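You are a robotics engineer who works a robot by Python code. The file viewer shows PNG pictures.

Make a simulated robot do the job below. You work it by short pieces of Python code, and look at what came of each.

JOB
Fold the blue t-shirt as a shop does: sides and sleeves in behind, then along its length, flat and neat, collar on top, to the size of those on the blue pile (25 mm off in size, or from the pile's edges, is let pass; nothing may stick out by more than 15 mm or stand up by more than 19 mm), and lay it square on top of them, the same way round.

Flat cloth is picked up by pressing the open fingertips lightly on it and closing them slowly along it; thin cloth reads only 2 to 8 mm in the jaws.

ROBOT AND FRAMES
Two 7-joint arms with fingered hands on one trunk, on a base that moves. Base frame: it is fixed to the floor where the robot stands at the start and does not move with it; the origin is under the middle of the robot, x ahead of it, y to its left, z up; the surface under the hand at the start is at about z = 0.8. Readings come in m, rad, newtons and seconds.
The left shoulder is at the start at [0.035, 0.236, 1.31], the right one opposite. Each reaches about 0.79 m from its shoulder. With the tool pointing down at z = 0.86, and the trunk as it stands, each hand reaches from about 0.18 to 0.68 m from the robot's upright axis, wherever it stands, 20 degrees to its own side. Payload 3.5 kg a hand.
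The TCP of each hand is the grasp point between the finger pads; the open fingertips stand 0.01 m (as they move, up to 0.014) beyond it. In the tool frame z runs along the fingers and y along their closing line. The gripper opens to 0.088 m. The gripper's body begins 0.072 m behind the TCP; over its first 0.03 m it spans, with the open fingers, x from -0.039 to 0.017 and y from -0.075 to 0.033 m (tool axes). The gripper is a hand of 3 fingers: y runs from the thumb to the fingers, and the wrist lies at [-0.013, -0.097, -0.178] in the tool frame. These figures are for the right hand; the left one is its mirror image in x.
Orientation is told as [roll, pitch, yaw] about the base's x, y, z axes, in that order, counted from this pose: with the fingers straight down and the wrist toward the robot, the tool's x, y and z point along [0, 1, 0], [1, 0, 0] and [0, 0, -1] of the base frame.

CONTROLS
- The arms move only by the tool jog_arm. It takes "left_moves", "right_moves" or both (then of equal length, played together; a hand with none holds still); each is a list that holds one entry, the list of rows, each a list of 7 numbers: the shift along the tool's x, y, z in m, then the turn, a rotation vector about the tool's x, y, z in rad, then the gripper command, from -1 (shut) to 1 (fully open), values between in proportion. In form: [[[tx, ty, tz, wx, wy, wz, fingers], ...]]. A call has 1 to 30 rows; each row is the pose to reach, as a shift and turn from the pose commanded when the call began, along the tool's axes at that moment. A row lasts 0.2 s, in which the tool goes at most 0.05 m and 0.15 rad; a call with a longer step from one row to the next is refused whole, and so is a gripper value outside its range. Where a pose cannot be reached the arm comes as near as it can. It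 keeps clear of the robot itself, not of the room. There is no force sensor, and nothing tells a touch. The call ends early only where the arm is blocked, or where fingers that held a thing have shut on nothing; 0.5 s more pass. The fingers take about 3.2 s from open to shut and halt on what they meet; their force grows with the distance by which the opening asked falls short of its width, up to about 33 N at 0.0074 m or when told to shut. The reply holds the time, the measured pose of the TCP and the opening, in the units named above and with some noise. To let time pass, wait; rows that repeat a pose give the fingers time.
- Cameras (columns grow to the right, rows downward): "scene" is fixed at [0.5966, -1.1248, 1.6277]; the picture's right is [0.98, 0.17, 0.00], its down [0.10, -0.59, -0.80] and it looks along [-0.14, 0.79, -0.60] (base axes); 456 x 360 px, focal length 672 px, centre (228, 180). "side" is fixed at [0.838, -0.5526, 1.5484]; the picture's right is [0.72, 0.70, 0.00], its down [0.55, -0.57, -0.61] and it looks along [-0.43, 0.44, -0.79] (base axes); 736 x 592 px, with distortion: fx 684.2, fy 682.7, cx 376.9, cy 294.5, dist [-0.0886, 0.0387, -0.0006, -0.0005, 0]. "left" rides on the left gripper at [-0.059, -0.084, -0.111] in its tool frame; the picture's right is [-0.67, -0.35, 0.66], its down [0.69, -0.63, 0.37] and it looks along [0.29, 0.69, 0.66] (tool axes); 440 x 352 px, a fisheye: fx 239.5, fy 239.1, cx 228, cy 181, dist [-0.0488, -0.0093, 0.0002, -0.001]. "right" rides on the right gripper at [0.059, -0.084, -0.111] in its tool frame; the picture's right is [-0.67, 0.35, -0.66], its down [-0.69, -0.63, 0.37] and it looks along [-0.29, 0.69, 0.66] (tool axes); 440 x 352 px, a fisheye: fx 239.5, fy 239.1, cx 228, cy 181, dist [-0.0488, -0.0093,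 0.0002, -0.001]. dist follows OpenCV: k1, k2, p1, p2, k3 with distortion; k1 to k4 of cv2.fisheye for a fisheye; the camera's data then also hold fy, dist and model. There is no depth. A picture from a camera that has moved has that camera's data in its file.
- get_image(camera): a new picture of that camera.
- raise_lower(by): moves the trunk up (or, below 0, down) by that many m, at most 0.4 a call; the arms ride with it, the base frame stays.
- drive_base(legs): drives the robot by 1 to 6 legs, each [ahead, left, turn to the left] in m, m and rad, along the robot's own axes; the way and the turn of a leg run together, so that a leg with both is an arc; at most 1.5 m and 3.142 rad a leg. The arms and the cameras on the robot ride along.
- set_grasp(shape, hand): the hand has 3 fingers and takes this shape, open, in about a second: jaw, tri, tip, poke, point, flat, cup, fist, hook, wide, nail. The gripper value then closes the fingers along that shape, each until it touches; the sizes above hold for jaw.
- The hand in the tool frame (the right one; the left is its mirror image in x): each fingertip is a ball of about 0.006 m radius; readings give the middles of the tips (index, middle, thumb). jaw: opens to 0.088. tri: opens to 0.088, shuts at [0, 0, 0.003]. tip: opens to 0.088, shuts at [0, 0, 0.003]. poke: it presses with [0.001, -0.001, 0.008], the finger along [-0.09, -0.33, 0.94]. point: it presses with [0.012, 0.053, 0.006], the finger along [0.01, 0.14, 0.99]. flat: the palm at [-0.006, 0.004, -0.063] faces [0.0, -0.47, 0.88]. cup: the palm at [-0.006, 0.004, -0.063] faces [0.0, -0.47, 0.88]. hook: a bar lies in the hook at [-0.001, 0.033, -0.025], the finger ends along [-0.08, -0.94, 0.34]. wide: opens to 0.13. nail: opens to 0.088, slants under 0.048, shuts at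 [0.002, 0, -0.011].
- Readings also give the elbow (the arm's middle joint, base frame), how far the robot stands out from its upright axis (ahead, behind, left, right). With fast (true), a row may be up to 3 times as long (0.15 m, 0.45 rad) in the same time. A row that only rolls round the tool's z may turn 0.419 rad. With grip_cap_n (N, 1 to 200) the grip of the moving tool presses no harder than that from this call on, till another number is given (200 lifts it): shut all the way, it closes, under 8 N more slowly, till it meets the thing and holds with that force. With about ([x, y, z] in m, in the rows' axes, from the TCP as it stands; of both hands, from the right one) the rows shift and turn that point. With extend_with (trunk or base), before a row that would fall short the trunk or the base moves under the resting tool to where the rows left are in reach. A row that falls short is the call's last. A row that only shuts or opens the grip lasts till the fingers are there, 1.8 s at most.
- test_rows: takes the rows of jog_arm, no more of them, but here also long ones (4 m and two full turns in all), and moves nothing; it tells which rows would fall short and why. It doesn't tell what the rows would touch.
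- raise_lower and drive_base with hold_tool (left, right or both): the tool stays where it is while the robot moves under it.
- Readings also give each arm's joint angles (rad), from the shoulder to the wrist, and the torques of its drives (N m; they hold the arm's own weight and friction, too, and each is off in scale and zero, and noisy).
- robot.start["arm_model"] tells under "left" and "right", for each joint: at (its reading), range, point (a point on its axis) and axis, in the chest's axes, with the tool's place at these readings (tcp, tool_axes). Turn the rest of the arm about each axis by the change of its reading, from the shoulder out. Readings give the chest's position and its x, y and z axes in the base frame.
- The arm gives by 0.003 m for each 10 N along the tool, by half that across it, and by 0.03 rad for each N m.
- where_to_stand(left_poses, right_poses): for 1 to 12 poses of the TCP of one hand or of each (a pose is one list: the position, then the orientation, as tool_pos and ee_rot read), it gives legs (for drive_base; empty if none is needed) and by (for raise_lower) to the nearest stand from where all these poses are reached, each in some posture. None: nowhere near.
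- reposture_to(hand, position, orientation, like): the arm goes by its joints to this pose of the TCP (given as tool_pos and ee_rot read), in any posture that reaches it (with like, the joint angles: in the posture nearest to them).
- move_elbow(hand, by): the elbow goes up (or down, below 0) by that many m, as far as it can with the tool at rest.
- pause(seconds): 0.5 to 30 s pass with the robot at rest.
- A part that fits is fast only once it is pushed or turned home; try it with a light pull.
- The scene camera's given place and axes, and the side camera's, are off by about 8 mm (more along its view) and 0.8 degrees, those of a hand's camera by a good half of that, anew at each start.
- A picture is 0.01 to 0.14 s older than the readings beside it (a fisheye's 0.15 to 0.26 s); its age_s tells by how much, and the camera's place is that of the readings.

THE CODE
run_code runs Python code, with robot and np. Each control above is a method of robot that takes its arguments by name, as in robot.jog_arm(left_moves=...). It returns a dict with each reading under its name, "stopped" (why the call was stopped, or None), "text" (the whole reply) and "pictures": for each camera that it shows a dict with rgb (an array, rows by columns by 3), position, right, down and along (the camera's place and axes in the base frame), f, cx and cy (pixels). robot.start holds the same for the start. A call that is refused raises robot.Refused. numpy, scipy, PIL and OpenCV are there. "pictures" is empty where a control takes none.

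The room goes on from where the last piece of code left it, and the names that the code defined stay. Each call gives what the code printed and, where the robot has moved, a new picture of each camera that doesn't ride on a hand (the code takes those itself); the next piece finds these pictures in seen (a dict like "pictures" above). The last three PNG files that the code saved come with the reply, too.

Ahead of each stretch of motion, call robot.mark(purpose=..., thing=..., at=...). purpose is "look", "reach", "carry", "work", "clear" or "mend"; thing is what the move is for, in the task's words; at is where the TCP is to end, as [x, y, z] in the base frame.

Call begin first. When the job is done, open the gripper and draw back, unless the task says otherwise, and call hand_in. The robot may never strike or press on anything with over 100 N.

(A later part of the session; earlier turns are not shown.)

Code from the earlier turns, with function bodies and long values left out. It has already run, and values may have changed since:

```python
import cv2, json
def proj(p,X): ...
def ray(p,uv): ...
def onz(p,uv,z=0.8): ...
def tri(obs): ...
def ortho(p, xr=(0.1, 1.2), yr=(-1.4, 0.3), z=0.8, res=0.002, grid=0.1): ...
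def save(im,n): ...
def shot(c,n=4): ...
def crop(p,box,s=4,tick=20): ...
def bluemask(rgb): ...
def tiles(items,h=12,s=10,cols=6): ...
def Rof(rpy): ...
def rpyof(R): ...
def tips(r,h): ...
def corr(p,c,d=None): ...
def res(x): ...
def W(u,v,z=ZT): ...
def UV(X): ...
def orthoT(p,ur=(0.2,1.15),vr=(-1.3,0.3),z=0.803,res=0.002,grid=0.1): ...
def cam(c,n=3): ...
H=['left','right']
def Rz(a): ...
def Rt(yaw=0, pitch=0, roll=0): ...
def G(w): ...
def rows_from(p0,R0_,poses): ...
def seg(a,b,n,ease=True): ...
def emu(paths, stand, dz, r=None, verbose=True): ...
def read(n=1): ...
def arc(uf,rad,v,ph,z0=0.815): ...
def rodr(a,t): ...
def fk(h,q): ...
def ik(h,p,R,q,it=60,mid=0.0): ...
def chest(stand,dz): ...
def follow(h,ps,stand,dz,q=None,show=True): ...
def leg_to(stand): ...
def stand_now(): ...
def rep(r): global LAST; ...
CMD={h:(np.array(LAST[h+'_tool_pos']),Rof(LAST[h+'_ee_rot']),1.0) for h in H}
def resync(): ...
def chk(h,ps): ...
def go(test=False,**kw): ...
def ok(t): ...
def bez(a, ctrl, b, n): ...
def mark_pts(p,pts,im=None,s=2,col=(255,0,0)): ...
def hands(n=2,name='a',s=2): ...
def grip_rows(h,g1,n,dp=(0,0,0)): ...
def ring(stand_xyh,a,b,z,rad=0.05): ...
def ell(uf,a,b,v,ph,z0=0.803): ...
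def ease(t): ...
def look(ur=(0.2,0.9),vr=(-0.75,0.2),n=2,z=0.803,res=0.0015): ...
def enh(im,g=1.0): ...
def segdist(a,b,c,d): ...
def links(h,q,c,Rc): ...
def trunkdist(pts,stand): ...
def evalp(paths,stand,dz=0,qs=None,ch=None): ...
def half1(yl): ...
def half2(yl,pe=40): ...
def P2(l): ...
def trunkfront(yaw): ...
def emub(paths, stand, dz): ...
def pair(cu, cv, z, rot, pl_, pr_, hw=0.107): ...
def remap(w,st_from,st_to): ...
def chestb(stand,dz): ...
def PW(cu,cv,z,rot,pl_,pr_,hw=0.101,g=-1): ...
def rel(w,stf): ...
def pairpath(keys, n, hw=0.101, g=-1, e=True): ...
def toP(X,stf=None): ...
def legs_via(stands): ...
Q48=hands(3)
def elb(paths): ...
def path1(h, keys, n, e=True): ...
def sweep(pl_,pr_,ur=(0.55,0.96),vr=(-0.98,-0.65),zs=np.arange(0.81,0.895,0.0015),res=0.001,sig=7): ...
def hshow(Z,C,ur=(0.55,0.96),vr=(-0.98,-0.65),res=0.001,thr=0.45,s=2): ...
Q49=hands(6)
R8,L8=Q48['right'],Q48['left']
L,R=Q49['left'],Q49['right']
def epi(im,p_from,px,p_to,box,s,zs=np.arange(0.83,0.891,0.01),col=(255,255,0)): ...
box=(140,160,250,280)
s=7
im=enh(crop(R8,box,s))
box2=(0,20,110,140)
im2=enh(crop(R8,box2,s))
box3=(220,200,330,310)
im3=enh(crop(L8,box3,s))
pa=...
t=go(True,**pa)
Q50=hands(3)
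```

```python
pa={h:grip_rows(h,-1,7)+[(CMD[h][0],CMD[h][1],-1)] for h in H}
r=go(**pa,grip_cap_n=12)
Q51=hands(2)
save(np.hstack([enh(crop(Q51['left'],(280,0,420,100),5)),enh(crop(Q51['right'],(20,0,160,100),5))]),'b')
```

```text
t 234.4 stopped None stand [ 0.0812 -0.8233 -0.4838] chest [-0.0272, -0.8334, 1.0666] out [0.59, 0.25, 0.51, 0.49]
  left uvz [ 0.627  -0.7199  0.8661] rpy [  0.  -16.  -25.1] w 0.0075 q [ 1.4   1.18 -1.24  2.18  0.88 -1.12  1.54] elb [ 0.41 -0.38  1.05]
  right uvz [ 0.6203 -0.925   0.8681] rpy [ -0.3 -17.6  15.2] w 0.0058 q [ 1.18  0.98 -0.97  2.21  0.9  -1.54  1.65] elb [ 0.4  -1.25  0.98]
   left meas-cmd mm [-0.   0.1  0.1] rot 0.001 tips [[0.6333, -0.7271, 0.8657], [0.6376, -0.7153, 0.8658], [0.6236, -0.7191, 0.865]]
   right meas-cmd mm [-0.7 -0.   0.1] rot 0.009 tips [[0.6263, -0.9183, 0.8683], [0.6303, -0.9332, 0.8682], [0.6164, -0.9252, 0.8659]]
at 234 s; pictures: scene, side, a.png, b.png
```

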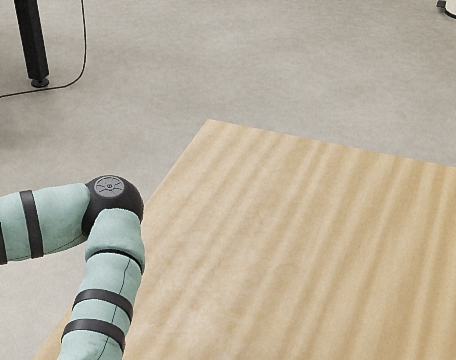

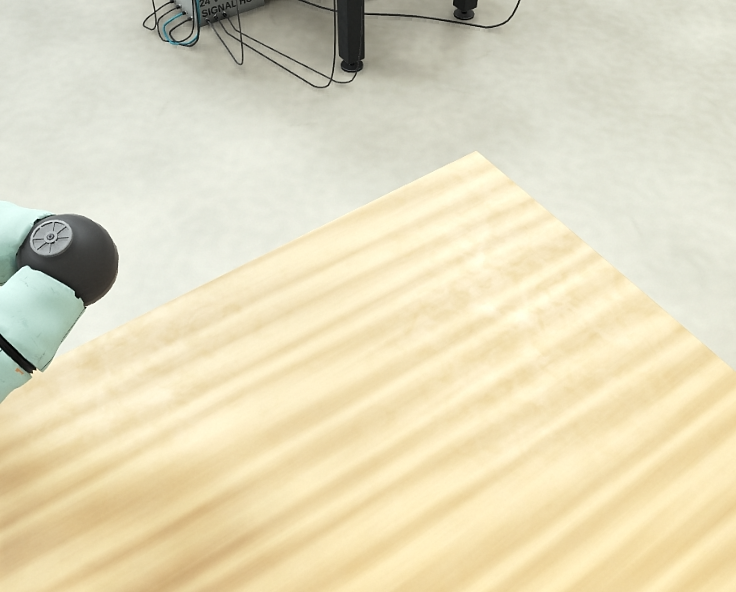

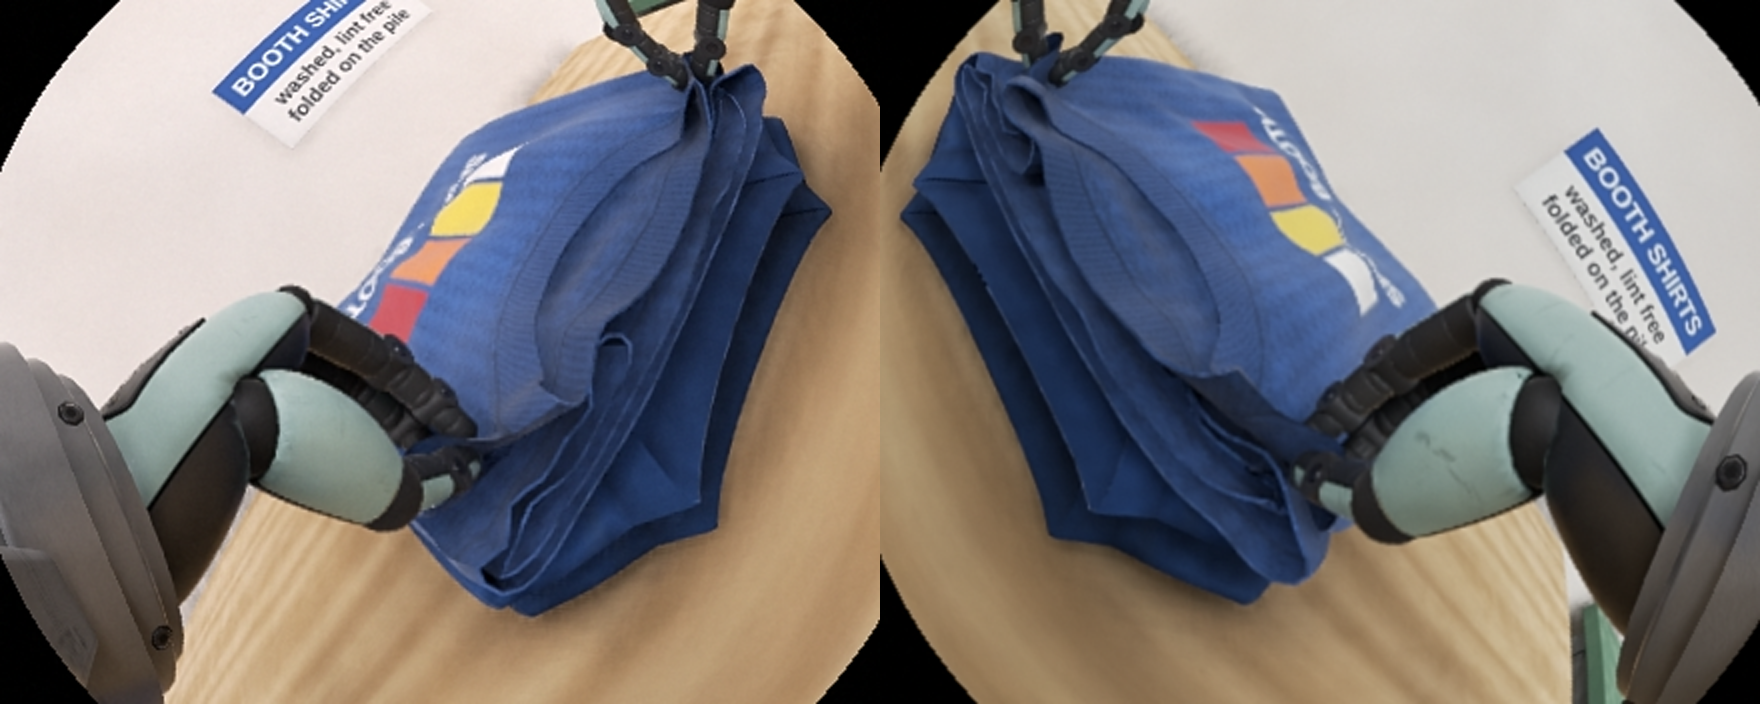

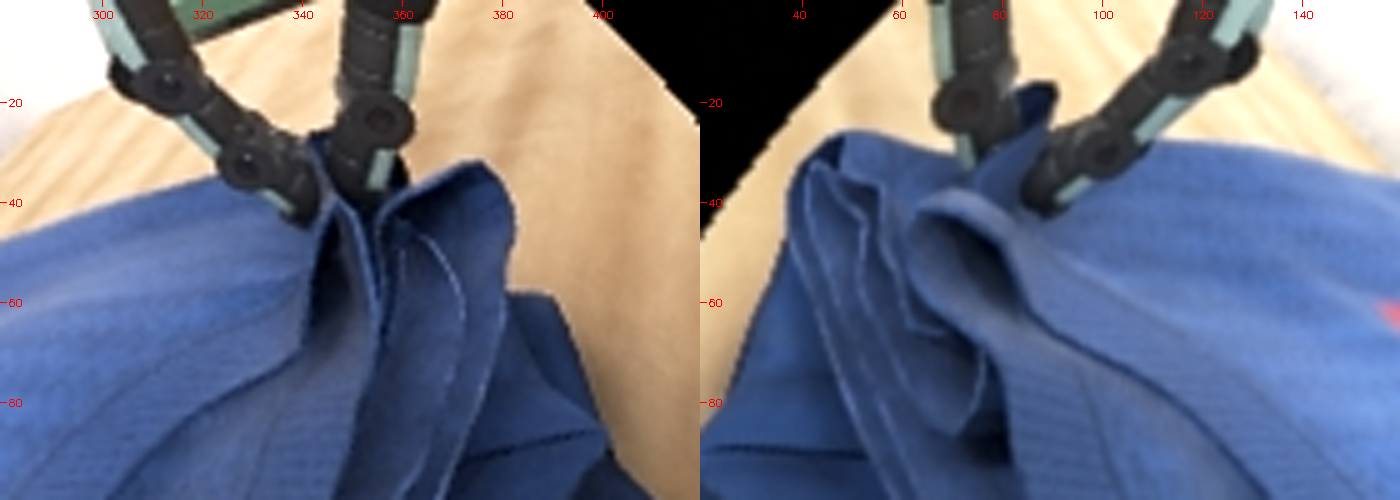

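```python
robot.mark(purpose="work",thing="top half of the t-shirt, collar onto the pile's collar",at=[float(x) for x in W(0.598,-0.714,0.868)])
pa={'left':path1('left',[(0.627,-0.72,0.866,-25,-16,0),(0.613,-0.717,0.871,-22,-26,0),(0.599,-0.714,0.868,-20,-36,0)],10),
    'right':path1('right',[(0.621,-0.925,0.868,15,-18,0),(0.609,-0.927,0.872,15,-27,0),(0.596,-0.928,0.869,15,-36,0)],10)}
t=go(True,**pa); elb(pa)
if ok(t): r=go(**pa)
Q52=hands(3)
save(np.hstack([enh(crop(Q52['left'],(240,0,440,340),3)),enh(crop(Q52['right'],(0,0,200,340),3))]),'b')
```

```text
{'left': (np.float64(0.0033), 0.041), 'right': (np.float64(0.0029), 0.036)} every row is in reach
left err 0 elbow z [1.048 1.044 1.039 1.033 1.026 1.019 1.012 1.005 0.998 0.993] end [ 0.38 -0.36  0.99] q4 2.19 2.38 q [ 1.1   1.16 -1.18  2.38  0.25 -1.31  1.9 ]
right err 0 elbow z [0.979 0.976 0.972 0.968 0.964 0.959 0.954 0.949 0.945 0.941] end [ 0.36 -1.27  0.94] q4 2.22 2.37 q [ 0.95  1.   -0.99  2.37  0.31 -1.47  1.78]
t 236.8 stopped None stand [ 0.0812 -0.8233 -0.4838] chest [-0.0279, -0.8333, 1.0673] out [0.54, 0.25, 0.53, 0.51]
  left uvz [ 0.5989 -0.714   0.8678] rpy [ -0.1 -36.4 -19.8] w 0.0067 q [ 1.09  1.17 -1.17  2.38  0.24 -1.31  1.9 ] elb [ 0.37 -0.36  1.  ]
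  right uvz [ 0.5962 -0.928   0.8693] rpy [  0.  -35.9  14.9] w 0.0043 q [ 0.95  0.98 -0.98  2.37  0.33 -1.48  1.77] elb [ 0.36 -1.27  0.94]
   left meas-cmd mm [-0.1  0.  -0.2] rot 0.007 tips [[0.6054, -0.7205, 0.8705], [0.61, -0.7093, 0.8702], [0.597, -0.7147, 0.8645]]
   right meas-cmd mm [ 0.2 -0.   0.3] rot 0.002 tips [[0.6017, -0.9215, 0.8718], [0.6033, -0.9353, 0.8711], [0.594, -0.9286, 0.8672]]
at 237 s; pictures: scene, side, a.png, b.png
```

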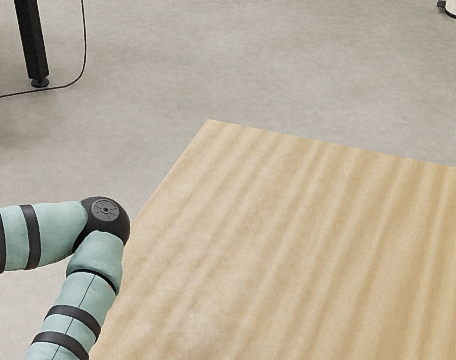

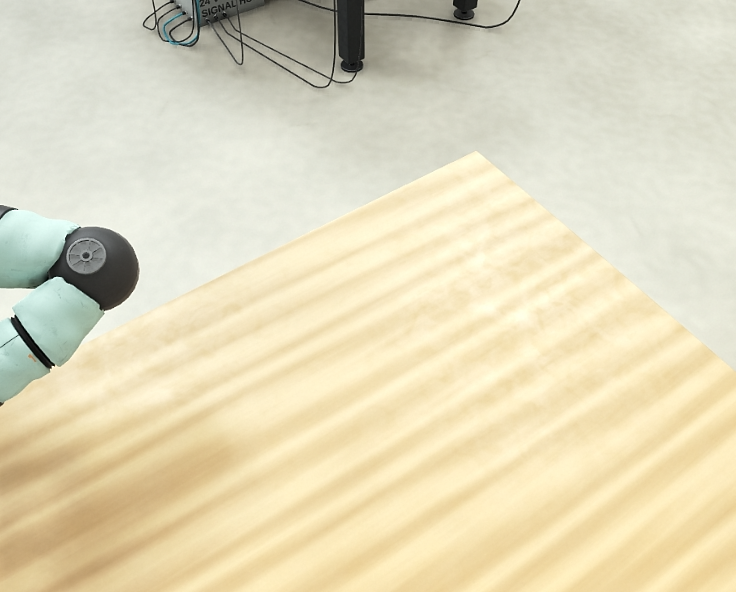

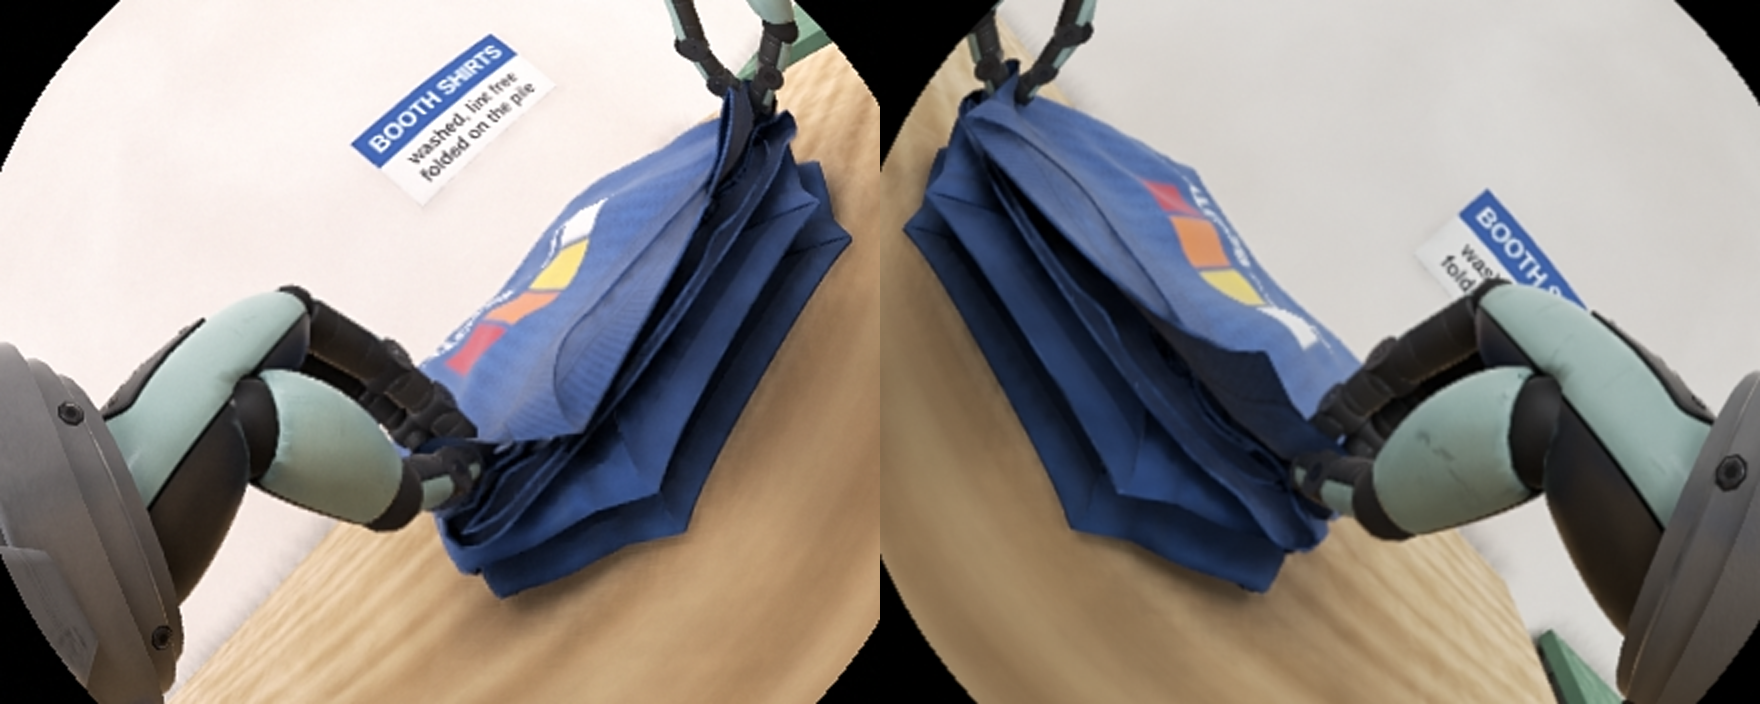

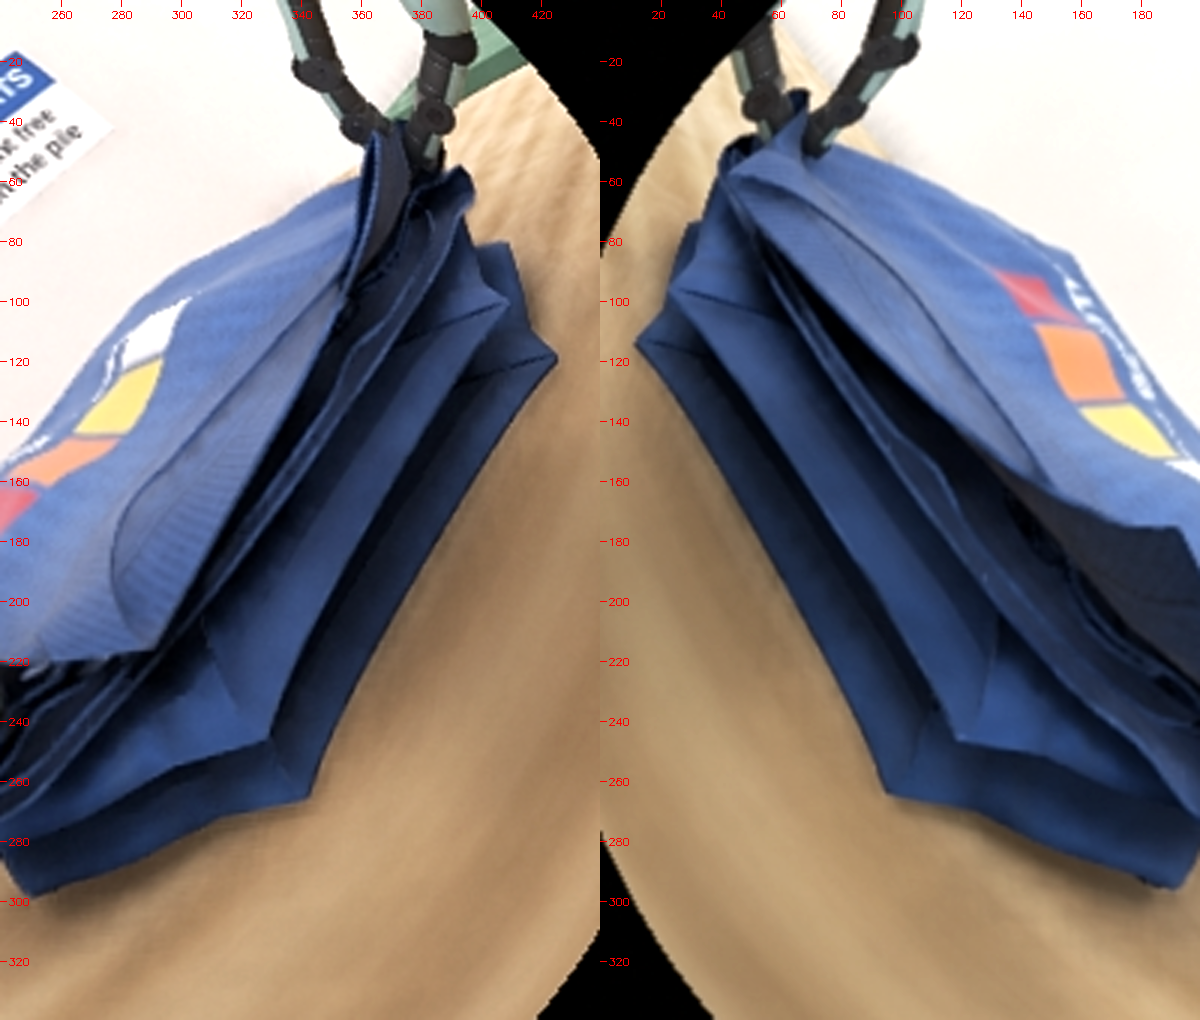

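```python
def T2(Q,items):
    for nm,a,b in items:
        X,e=tri([(Q['left'],a),(Q['right'],b)]); print(nm,UV(X).round(4),e)
T2(Q52,[('collar L',(291,216),(44,60)),('collar R',(364,44),(192,175)),('pile collar L top',(329,246),(22,96)),('pile collar R top',(409,100),(119,246)),('pile L low',(342,265),(12,114)),('pile R low',(425,118),(95,264)),('red near corner',(232,187),(131,90)),('white near corner',(303,99),(217,173)),('hem L',(232,286),(41,50)),('hem R',(397,65),(213,275))])
print('before')
T2(Q50,[('collar L',(294,203),(60,47)),('collar R',(355,47),(142,203)),('hem L',(252,298),(40,33)),('hem R',(383,42),(205,290)),('white near corner',(260,76),(238,155))])
```

```text
collar L [ 0.5677 -0.7441  0.8549] [array([-0.2, -0.2]), array([-0.2,  0.1])]
collar R [ 0.5795 -0.8932  0.8838] [array([0.2, 0.1]), array([ 0.2, -0.2])]
pile collar L top [ 0.5663 -0.7471  0.8214] [array([0.9, 0.7]), array([ 0.6, -0.5])]
pile collar R top [ 0.5755 -0.8931  0.8208] [array([1.5, 1. ]), array([ 1.8, -1.8])]
pile L low [ 0.5671 -0.7447  0.8012] [array([1.1, 0.8]), array([ 0.8, -0.7])]
pile R low [ 0.5668 -0.8908  0.801 ] [array([1.6, 0.9]), array([ 1.7, -1.8])]
red near corner [ 0.7251 -0.7421  0.8638] [array([0.2, 0.1]), array([ 0.1, -0.1])]
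white near corner [ 0.738  -0.8973  0.8709] [array([-0.7, -0.6]), array([-0.7,  0.7])]
hem L [ 0.5937 -0.6863  0.8417] [array([-2. , -1.8]), array([-1.4,  1.2])]
hem R [ 0.6056 -0.9524  0.8375] [array([-0.8, -0.6]), array([-1.1,  1.1])]
before
collar L [ 0.5891 -0.7515  0.8647] [array([-1.4, -0.9]), array([-1. ,  0.6])]
collar R [ 0.5909 -0.8843  0.8668] [array([7.7, 3.5]), array([ 9.4, -8.4])]
hem L [ 0.5903 -0.6934  0.8479] [array([0.5, 0.3]), array([ 0.3, -0.2])]
hem R [ 0.6006 -0.9517  0.8383] [array([-1.9, -1.1]), array([-2.6,  2.1])]
white near corner [ 0.7518 -0.8936  0.8632] [array([1. , 0.7]), array([ 1.1, -0.8])]
at 237 s; pictures: none, as the robot has not moved
```

```python
def ft(u,v,z,yaw,pitch,w):
    # key for the TCP from the place of the two fingertips' middle
    R_=Rt(yaw,pitch); p=W(u,v,z)-R_@np.array([0,max(w,0.003)/2+0.0065,0.003]); return (*UV(p),yaw,pitch,w)
kl0=(0.599,-0.714,0.868,-20,-36,0); kr0=(0.596,-0.928,0.869,15,-36,0)
kl1=(0.598,-0.7135,0.864,-20,-36,0); kr1=(0.590,-0.929,0.864,15,-36,0)
kl2=ft(0.609,-0.717,0.864,-20,-32,0.024); kr2=ft(0.600,-0.927,0.864,15,-32,0.024)
kl3=ft(0.593,-0.709,0.859,-20,-24,0.026); kr3=ft(0.585,-0.931,0.858,15,-24,0.026)
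kl4=ft(0.575,-0.70,0.858,-20,-16,0.026); kr4=ft(0.57,-0.935,0.857,15,-16,0.026)
pa={'left':path1('left',[kl0,kl1],3)+path1('left',[kl1,kl2],5,False)+path1('left',[kl2,kl3,kl4],8,False),
    'right':path1('right',[kr0,kr1],3)+path1('right',[kr1,kr2],5,False)+path1('right',[kr2,kr3,kr4],8,False)}
pa['left']+=path1('left',[kl4,(0.56,-0.695,0.89,-15,-8,0.02),(0.61,-0.70,0.945,-5,0,0.01),(0.665,-0.705,0.96,0,4,0.004)],12)
pa['right']+=path1('right',[kr4,(0.555,-0.935,0.89,12,-8,0.02),(0.61,-0.93,0.945,4,0,0.01),(0.665,-0.925,0.96,0,4,0.004)],12)
t=go(True,**pa); elb(pa)
```

```text
{'left': (np.float64(0.0195), 0.055), 'right': (np.float64(0.0192), 0.047)} every row is in reach
left err 0 elbow z [0.992 0.992 0.996 1.006 1.022 1.039 1.067 1.099 1.116 1.117] end [ 0.45 -0.44  1.12] q4 1.8 2.45 q [ 1.74  1.02 -1.18  1.8   1.71 -1.73  1.74]
right err 0 elbow z [0.939 0.937 0.939 0.945 0.955 0.967 0.997 1.035 1.055 1.06 ] end [ 0.46 -1.18  1.06] q4 1.75 2.44 q [ 1.56  0.83 -0.89  1.75  1.68 -2.01  1.78]
at 237 s; pictures: scene, side
```

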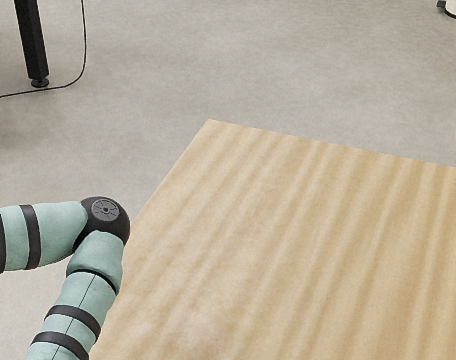

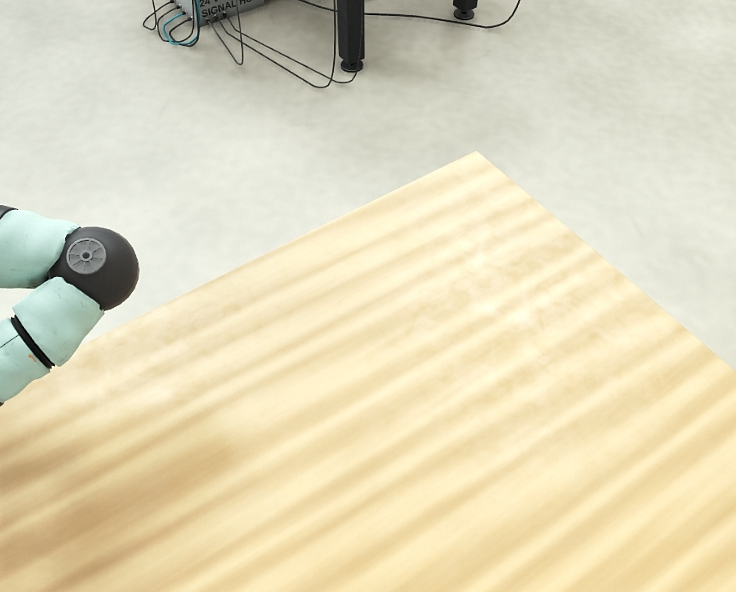

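```python
kl1=(0.598,-0.7135,0.864,-20,-34,0); kr1=(0.590,-0.929,0.864,15,-33,0)
kl2=ft(0.609,-0.717,0.864,-18,-24,0.024); kr2=ft(0.600,-0.927,0.864,13,-23,0.024)
kl3=ft(0.593,-0.709,0.859,-16,-13,0.026); kr3=ft(0.585,-0.931,0.858,11,-12,0.026)
kl4=ft(0.575,-0.70,0.858,-14,-3,0.026); kr4=ft(0.57,-0.935,0.857,9,-2,0.026)
pa={'left':path1('left',[kl0,kl1],3)+path1('left',[kl1,kl2],5,False)+path1('left',[kl2,kl3,kl4],8,False),
    'right':path1('right',[kr0,kr1],3)+path1('right',[kr1,kr2],5,False)+path1('right',[kr2,kr3,kr4],8,False)}
pa['left']+=path1('left',[kl4,(0.558,-0.695,0.89,-10,2,0.02),(0.61,-0.70,0.945,-4,4,0.01),(0.665,-0.705,0.96,0,4,0.004)],12)
pa['right']+=path1('right',[kr4,(0.553,-0.935,0.89,7,3,0.02),(0.61,-0.93,0.945,3,4,0.01),(0.665,-0.925,0.96,0,4,0.004)],12)
t=go(True,**pa); elb(pa)
if ok(t): r=go(**pa)
Q53=hands(6)
Z,C,SC=sweep(Q53['left'],Q53['right'])
save(np.hstack([hshow(Z,C)]+[cv2.resize(enh(orthoT(Q53[c],(0.55,0.96),(-0.98,-0.65),0.86,0.001)),None,fx=2,fy=2) for c in H]),'b')
```

```text
{'left': (np.float64(0.018), 0.047), 'right': (np.float64(0.018), 0.047)} every row is in reach
left err 0 elbow z [0.994 0.999 1.009 1.023 1.039 1.055 1.084 1.106 1.114 1.113] end [ 0.45 -0.44  1.11] q4 1.8 2.37 q [ 1.73  1.01 -1.16  1.8   1.71 -1.75  1.74]
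right err 0 elbow z [0.94  0.944 0.949 0.957 0.968 0.983 1.019 1.043 1.052 1.053] end [ 0.46 -1.18  1.05] q4 1.75 2.37 q [ 1.54  0.82 -0.85  1.75  1.68 -2.04  1.78]
t 243.1 stopped None stand [ 0.0812 -0.8233 -0.4838] chest [-0.0272, -0.8333, 1.0676] out [0.63, 0.25, 0.45, 0.42]
  left uvz [ 0.6644 -0.7051  0.9602] rpy [-0.1  3.7 -0.1] w 0.0055 q [ 1.74  1.03 -1.17  1.83  1.71 -1.74  1.74] elb [ 0.45 -0.44  1.12]
  right uvz [ 0.6649 -0.9252  0.9596] rpy [-0.1  4.   0.1] w 0.0061 q [ 1.55  0.82 -0.87  1.76  1.69 -2.05  1.8 ] elb [ 0.46 -1.18  1.06]
   left meas-cmd mm [-0.6 -0.1  0.2] rot 0.006 tips [[0.6718, -0.7105, 0.957], [0.672, -0.6961, 0.9559], [0.6561, -0.7056, 0.9584]]
   right meas-cmd mm [-0.1 -0.2 -0.4] rot 0.003 tips [[0.6694, -0.9195, 0.957], [0.6698, -0.9344, 0.9582], [0.6636, -0.9255, 0.9595]]
at 243 s; pictures: scene, side, a.png, b.png
```

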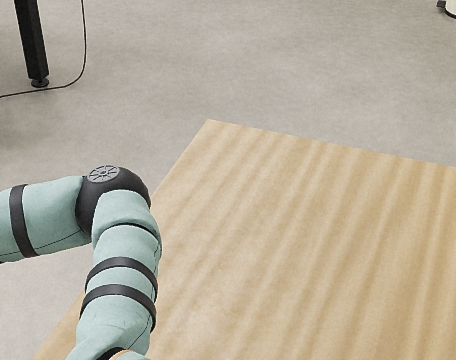

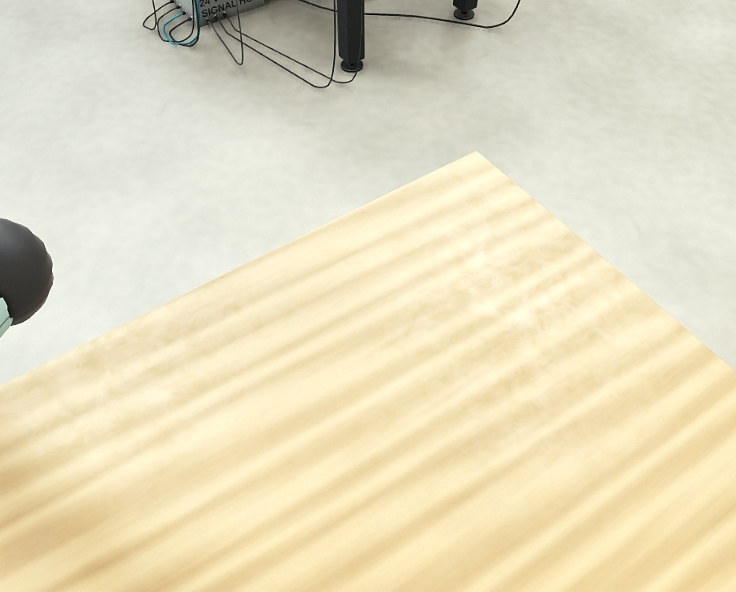

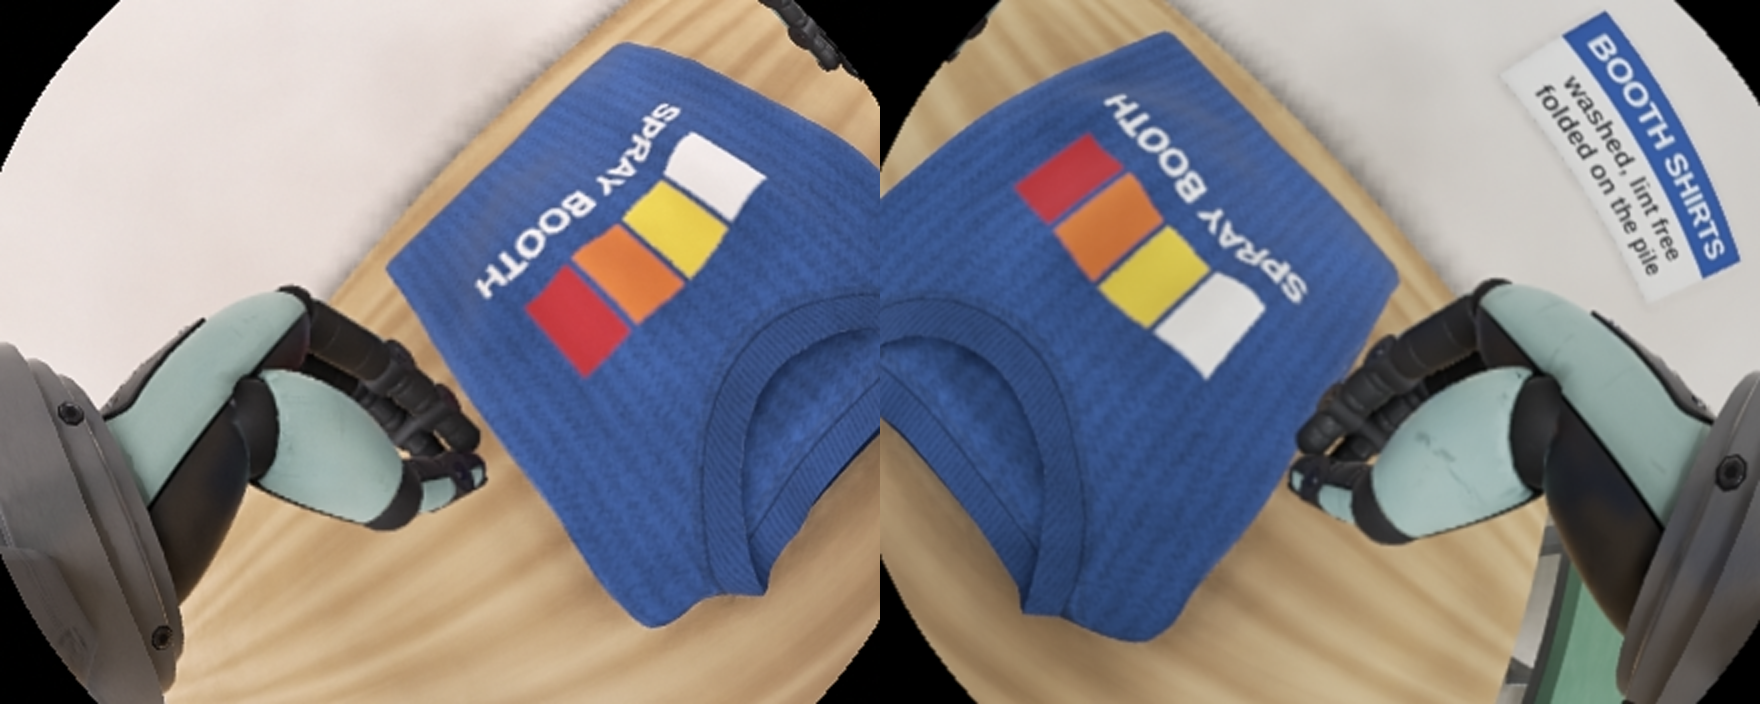

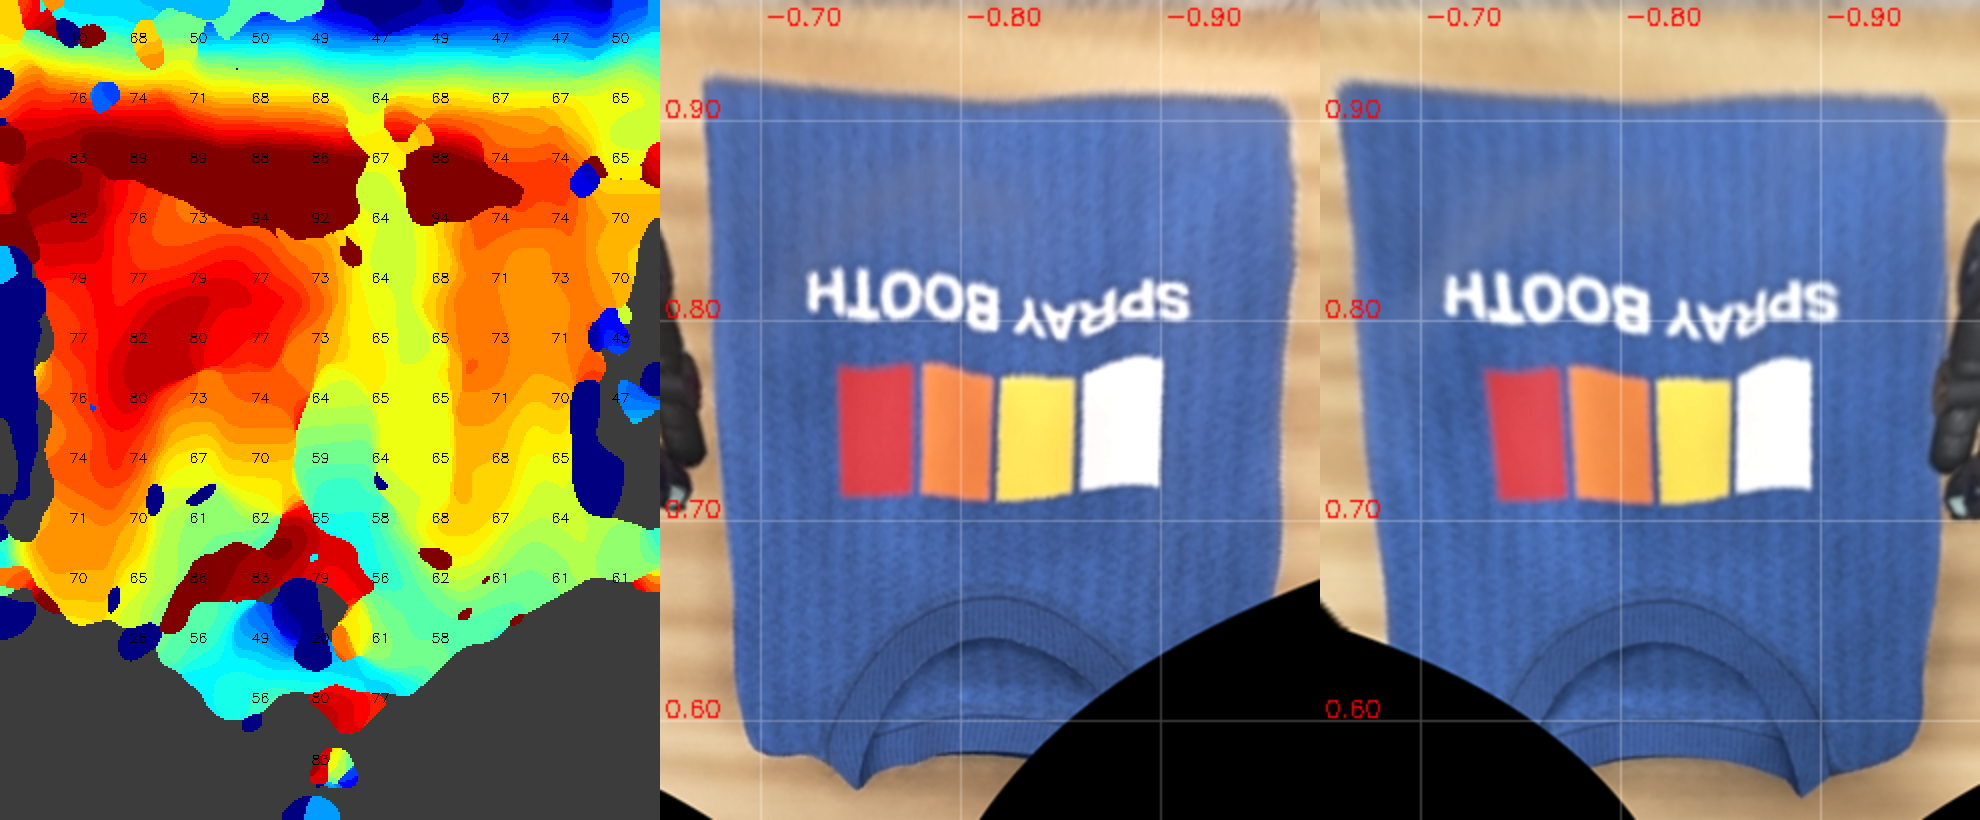

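```python
robot.mark(purpose="reach",thing="puffed fold of the t-shirt, to press it flat",at=[float(x) for x in W(0.81,-0.705,0.85)])
for h in H:
    r=robot.set_grasp(shape='flat',hand=h)
rep(r)
for h in H:
    CMD[h]=(CMD[h][0],CMD[h][1],1.0); print(h,r[h+'_fingertips'],UV(tips(r,h)).round(3).tolist(),((UV(r[h+'_tool_pos'])-UV(CMD[h][0]))*1000).round(1))
Q54=hands(2)
```

```text
t 244.9 stopped None stand [ 0.0812 -0.8233 -0.4838] chest [-0.027, -0.8334, 1.0676] out [0.68, 0.25, 0.45, 0.42]
  left uvz [ 0.6646 -0.705   0.9599] rpy [-0.1  3.7 -0.1] w 0.0 q [ 1.74  1.03 -1.17  1.83  1.71 -1.74  1.74] elb [ 0.45 -0.44  1.12]
  right uvz [ 0.6651 -0.925   0.9595] rpy [-0.1  4.   0.1] w 0.0806 q [ 1.55  0.82 -0.87  1.76  1.69 -2.05  1.8 ] elb [ 0.46 -1.18  1.06]
left [[-0.009, 0.0811, -0.0202], [0.0095, 0.0888, -0.0154], [-0.0328, 0.0469, -0.0392]] [[0.747, -0.714, 0.975], [0.754, -0.696, 0.969], [0.714, -0.738, 0.996]] [-0.4  0.  -0.1]
right [[0.0101, 0.0787, -0.0183], [-0.0097, 0.0823, -0.0099], [0.0384, 0.0447, -0.038]] [[0.745, -0.915, 0.972], [0.748, -0.934, 0.964], [0.712, -0.886, 0.994]] [ 0.1  0.  -0.5]
at 245 s; pictures: scene, side, a.png
```

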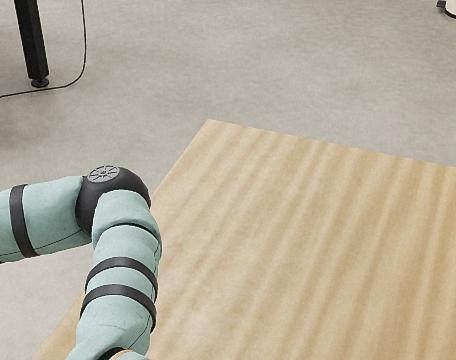

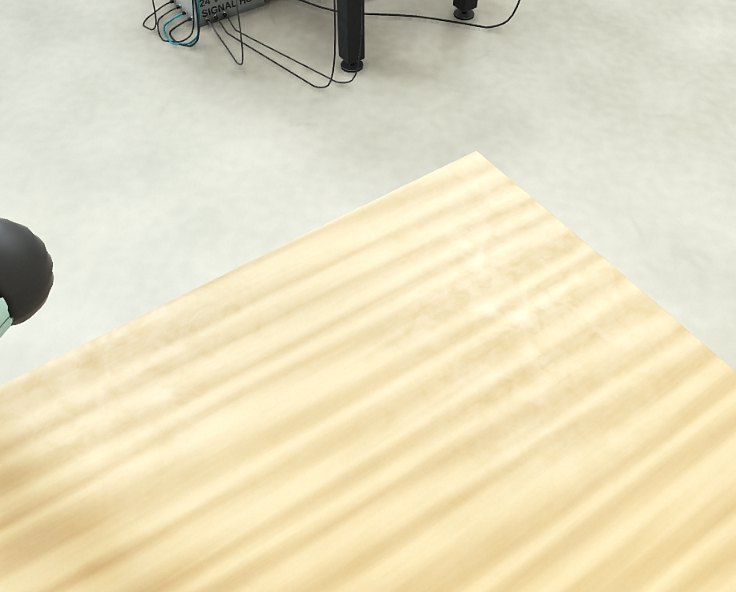

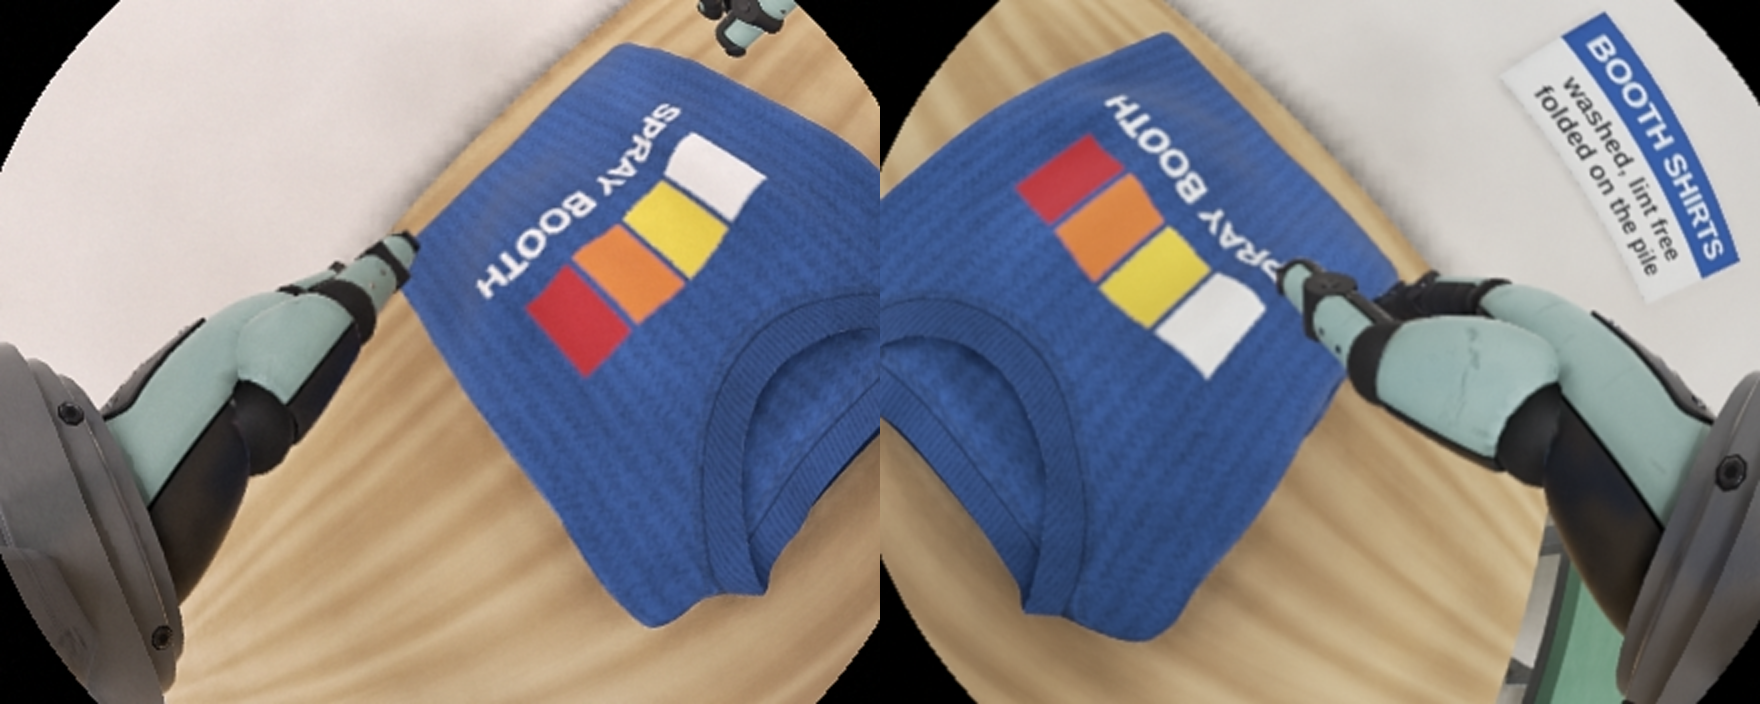

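```python
def fm(h,u,v,zb,yaw=0,pitch=-15):
    # TCP key from the underside of the flat hand's middle fingertip
    R_=Rt(yaw,pitch); p=W(u,v,zb+0.006)-R_@np.array([0.0095 if h=='left' else -0.0095,0.0888,-0.0154]); return (*UV(p),yaw,pitch,0.088)
def cur(h,yaw,pitch): return (*UV(CMD[h][0]),yaw,pitch,0.088)
pa={'left':path1('left',[cur('left',0,4),fm('left',0.87,-0.693,0.925,0,-12),fm('left',0.893,-0.693,0.888),fm('left',0.895,-0.693,0.850)],17),
    'right':path1('right',[cur('right',0,4),fm('right',0.87,-0.936,0.925,0,-12),fm('right',0.893,-0.936,0.888),fm('right',0.895,-0.936,0.850)],17)}
t=go(True,**pa); elb(pa)
print([UV(pa[h][-1][0]).round(3) for h in H])
if ok(t):
    robot.mark(purpose="work",thing="fold of the t-shirt, pressed flat",at=[float(x) for x in pa['left'][-1][0]])
    r=go(**pa)
    for h in H: print(h,r[h+'_fingertips'],r[h+'_joint torques'])
Q55=hands(3)
```

```text
{'left': (np.float64(0.0153), 0.03), 'right': (np.float64(0.0153), 0.03)} every row is in reach
left err 0 elbow z [1.111 1.1   1.087 1.073 1.059 1.045 1.03  1.018 1.007] end [ 0.47 -0.49  1.01] q4 1.28 1.78 q [ 1.46  0.72 -1.22  1.28  0.86 -1.11  1.51]
right err 0 elbow z [1.049 1.038 1.026 1.015 1.005 0.996 0.985 0.975 0.966] end [ 0.46 -1.13  0.97] q4 1.22 1.73 q [ 1.34  0.56 -0.95  1.22  0.76 -1.21  1.35]
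[array([ 0.813, -0.703,  0.818]), array([ 0.813, -0.927,  0.818])]
t 249.0 stopped None stand [ 0.0811 -0.8233 -0.4838] chest [-0.0273, -0.8334, 1.0679] out [0.83, 0.25, 0.4, 0.38]
  left uvz [ 0.8133 -0.703   0.8194] rpy [  0.1 -15.5  -0.1] w 0.0 q [ 1.45  0.73 -1.22  1.3   0.85 -1.12  1.51] elb [ 0.47 -0.49  1.01]
  right uvz [ 0.8131 -0.9262  0.8176] rpy [ -0.3 -14.9   0.3] w 0.0806 q [ 1.34  0.56 -0.94  1.22  0.76 -1.22  1.35] elb [ 0.46 -1.13  0.97]
   left meas-cmd mm [ 0.1 -0.5  1.3] rot 0.009 tips [[0.886, -0.7122, 0.8605], [0.8948, -0.6948, 0.8599], [0.8478, -0.7374, 0.8697]]
   right meas-cmd mm [-0.1  0.3 -0.5] rot 0.007 tips [[0.8854, -0.9154, 0.8582], [0.896, -0.9345, 0.8573], [0.8497, -0.8916, 0.8677]]
left [[-0.009, 0.0811, -0.0202], [0.0085, 0.0894, -0.0173], [-0.0342, 0.0468, -0.0393]] [16.19, 4.92, 4.37, -0.35, -0.36, 0.27, -0.14]
right [[0.0103, 0.0803, -0.0207], [-0.0089, 0.0902, -0.017], [0.0342, 0.0484, -0.0391]] [14.81, 3.41, 4.73, 1.65, -0.13, -0.03, 0.09]
at 249 s; pictures: scene, side, a.png
```

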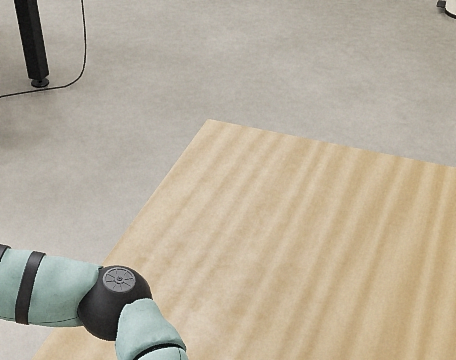

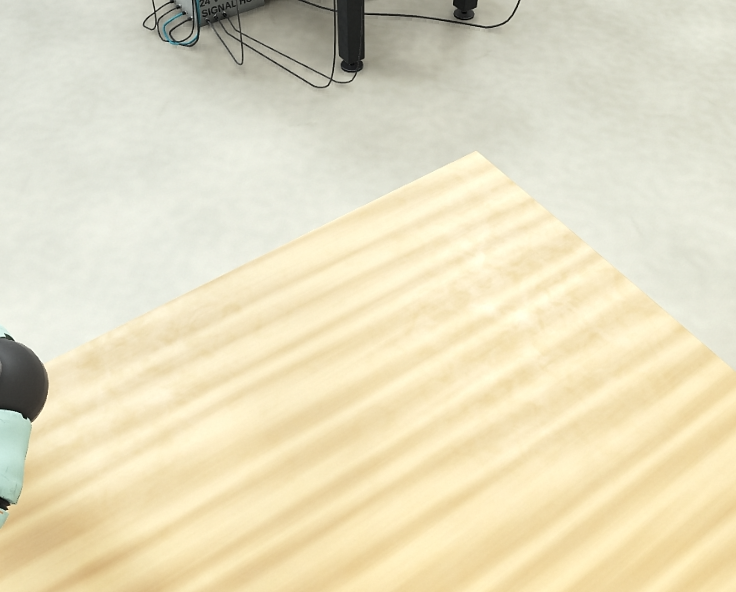

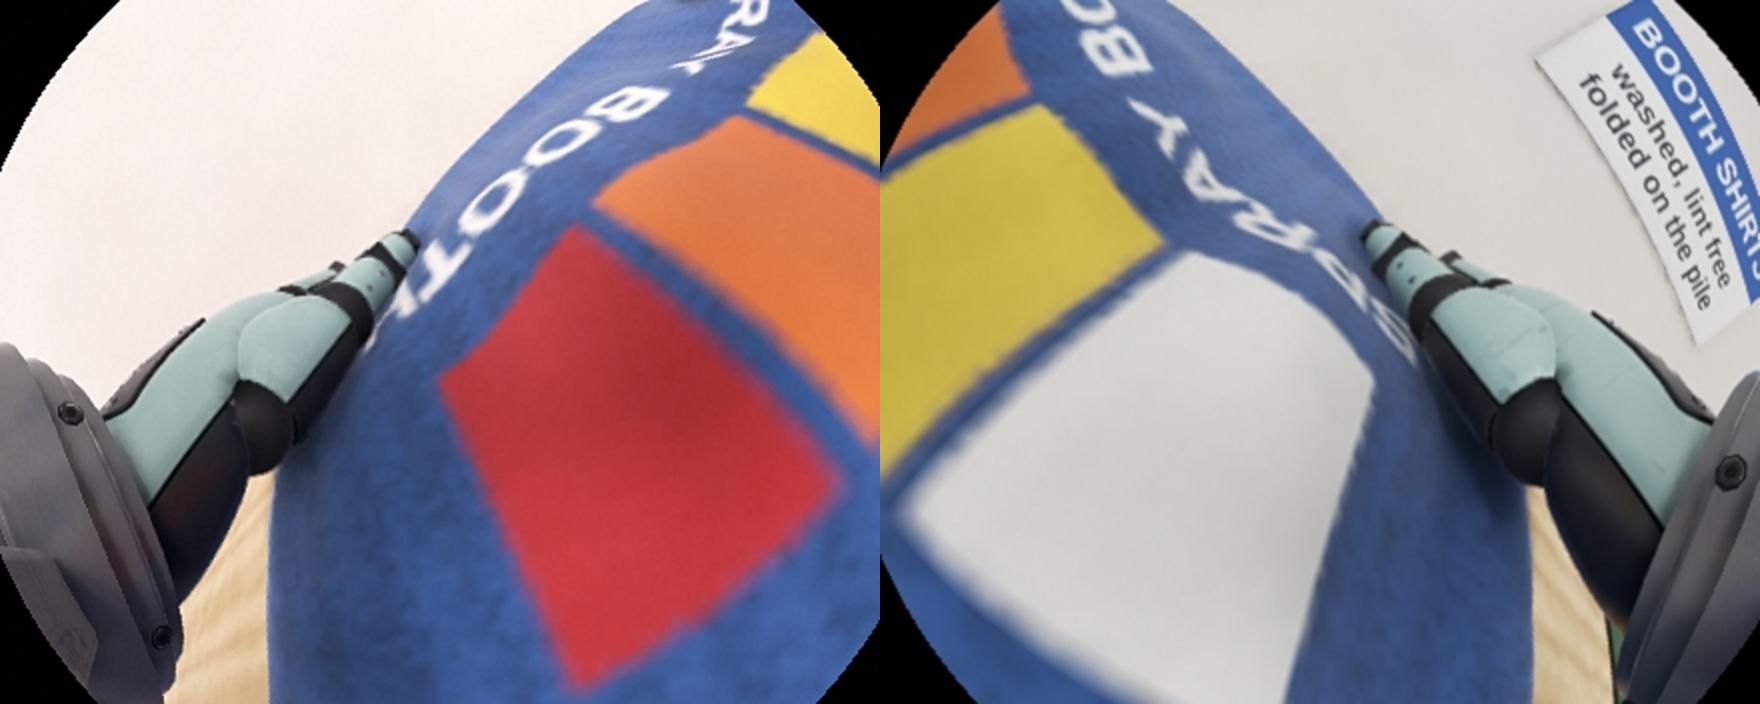

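```python
pa={h:grip_rows(h,1.0,4,(0,0,-0.005)) for h in H}
r=go(**pa)
for h in H: print(h,r[h+'_fingertips'],r[h+'_joint torques'])
Q56=hands(2)
```

```text
t 250.3 stopped None stand [ 0.0812 -0.8233 -0.4838] chest [-0.0275, -0.8333, 1.0679] out [0.82, 0.25, 0.4, 0.38]
  left uvz [ 0.8133 -0.7029  0.8151] rpy [  0.1 -15.6  -0.3] w 0.0806 q [ 1.44  0.72 -1.22  1.3   0.83 -1.11  1.52] elb [ 0.47 -0.49  1.01]
  right uvz [ 0.813  -0.9264  0.8132] rpy [ -0.3 -15.    0.3] w 0.0806 q [ 1.33  0.55 -0.95  1.22  0.75 -1.21  1.35] elb [ 0.46 -1.13  0.96]
   left meas-cmd mm [ 0.1 -0.4  2. ] rot 0.011 tips [[0.8858, -0.7137, 0.8566], [0.8964, -0.694, 0.856], [0.8477, -0.7373, 0.8655]]
   right meas-cmd mm [-0.2  0.1  0.1] rot 0.006 tips [[0.8851, -0.9156, 0.8539], [0.8946, -0.9346, 0.8537], [0.8494, -0.8918, 0.8633]]
left [[-0.0104, 0.081, -0.0205], [0.0093, 0.091, -0.0171], [-0.0342, 0.0468, -0.0393]] [15.94, 4.94, 3.99, 0.11, -0.07, 0.17, -0.1]
right [[0.0103, 0.0803, -0.0207], [-0.0087, 0.0893, -0.0179], [0.0342, 0.0484, -0.0391]] [14.01, 3.84, 4.76, 1.75, -0.01, -0.24, 0.08]
at 250 s; pictures: scene, side, a.png
```

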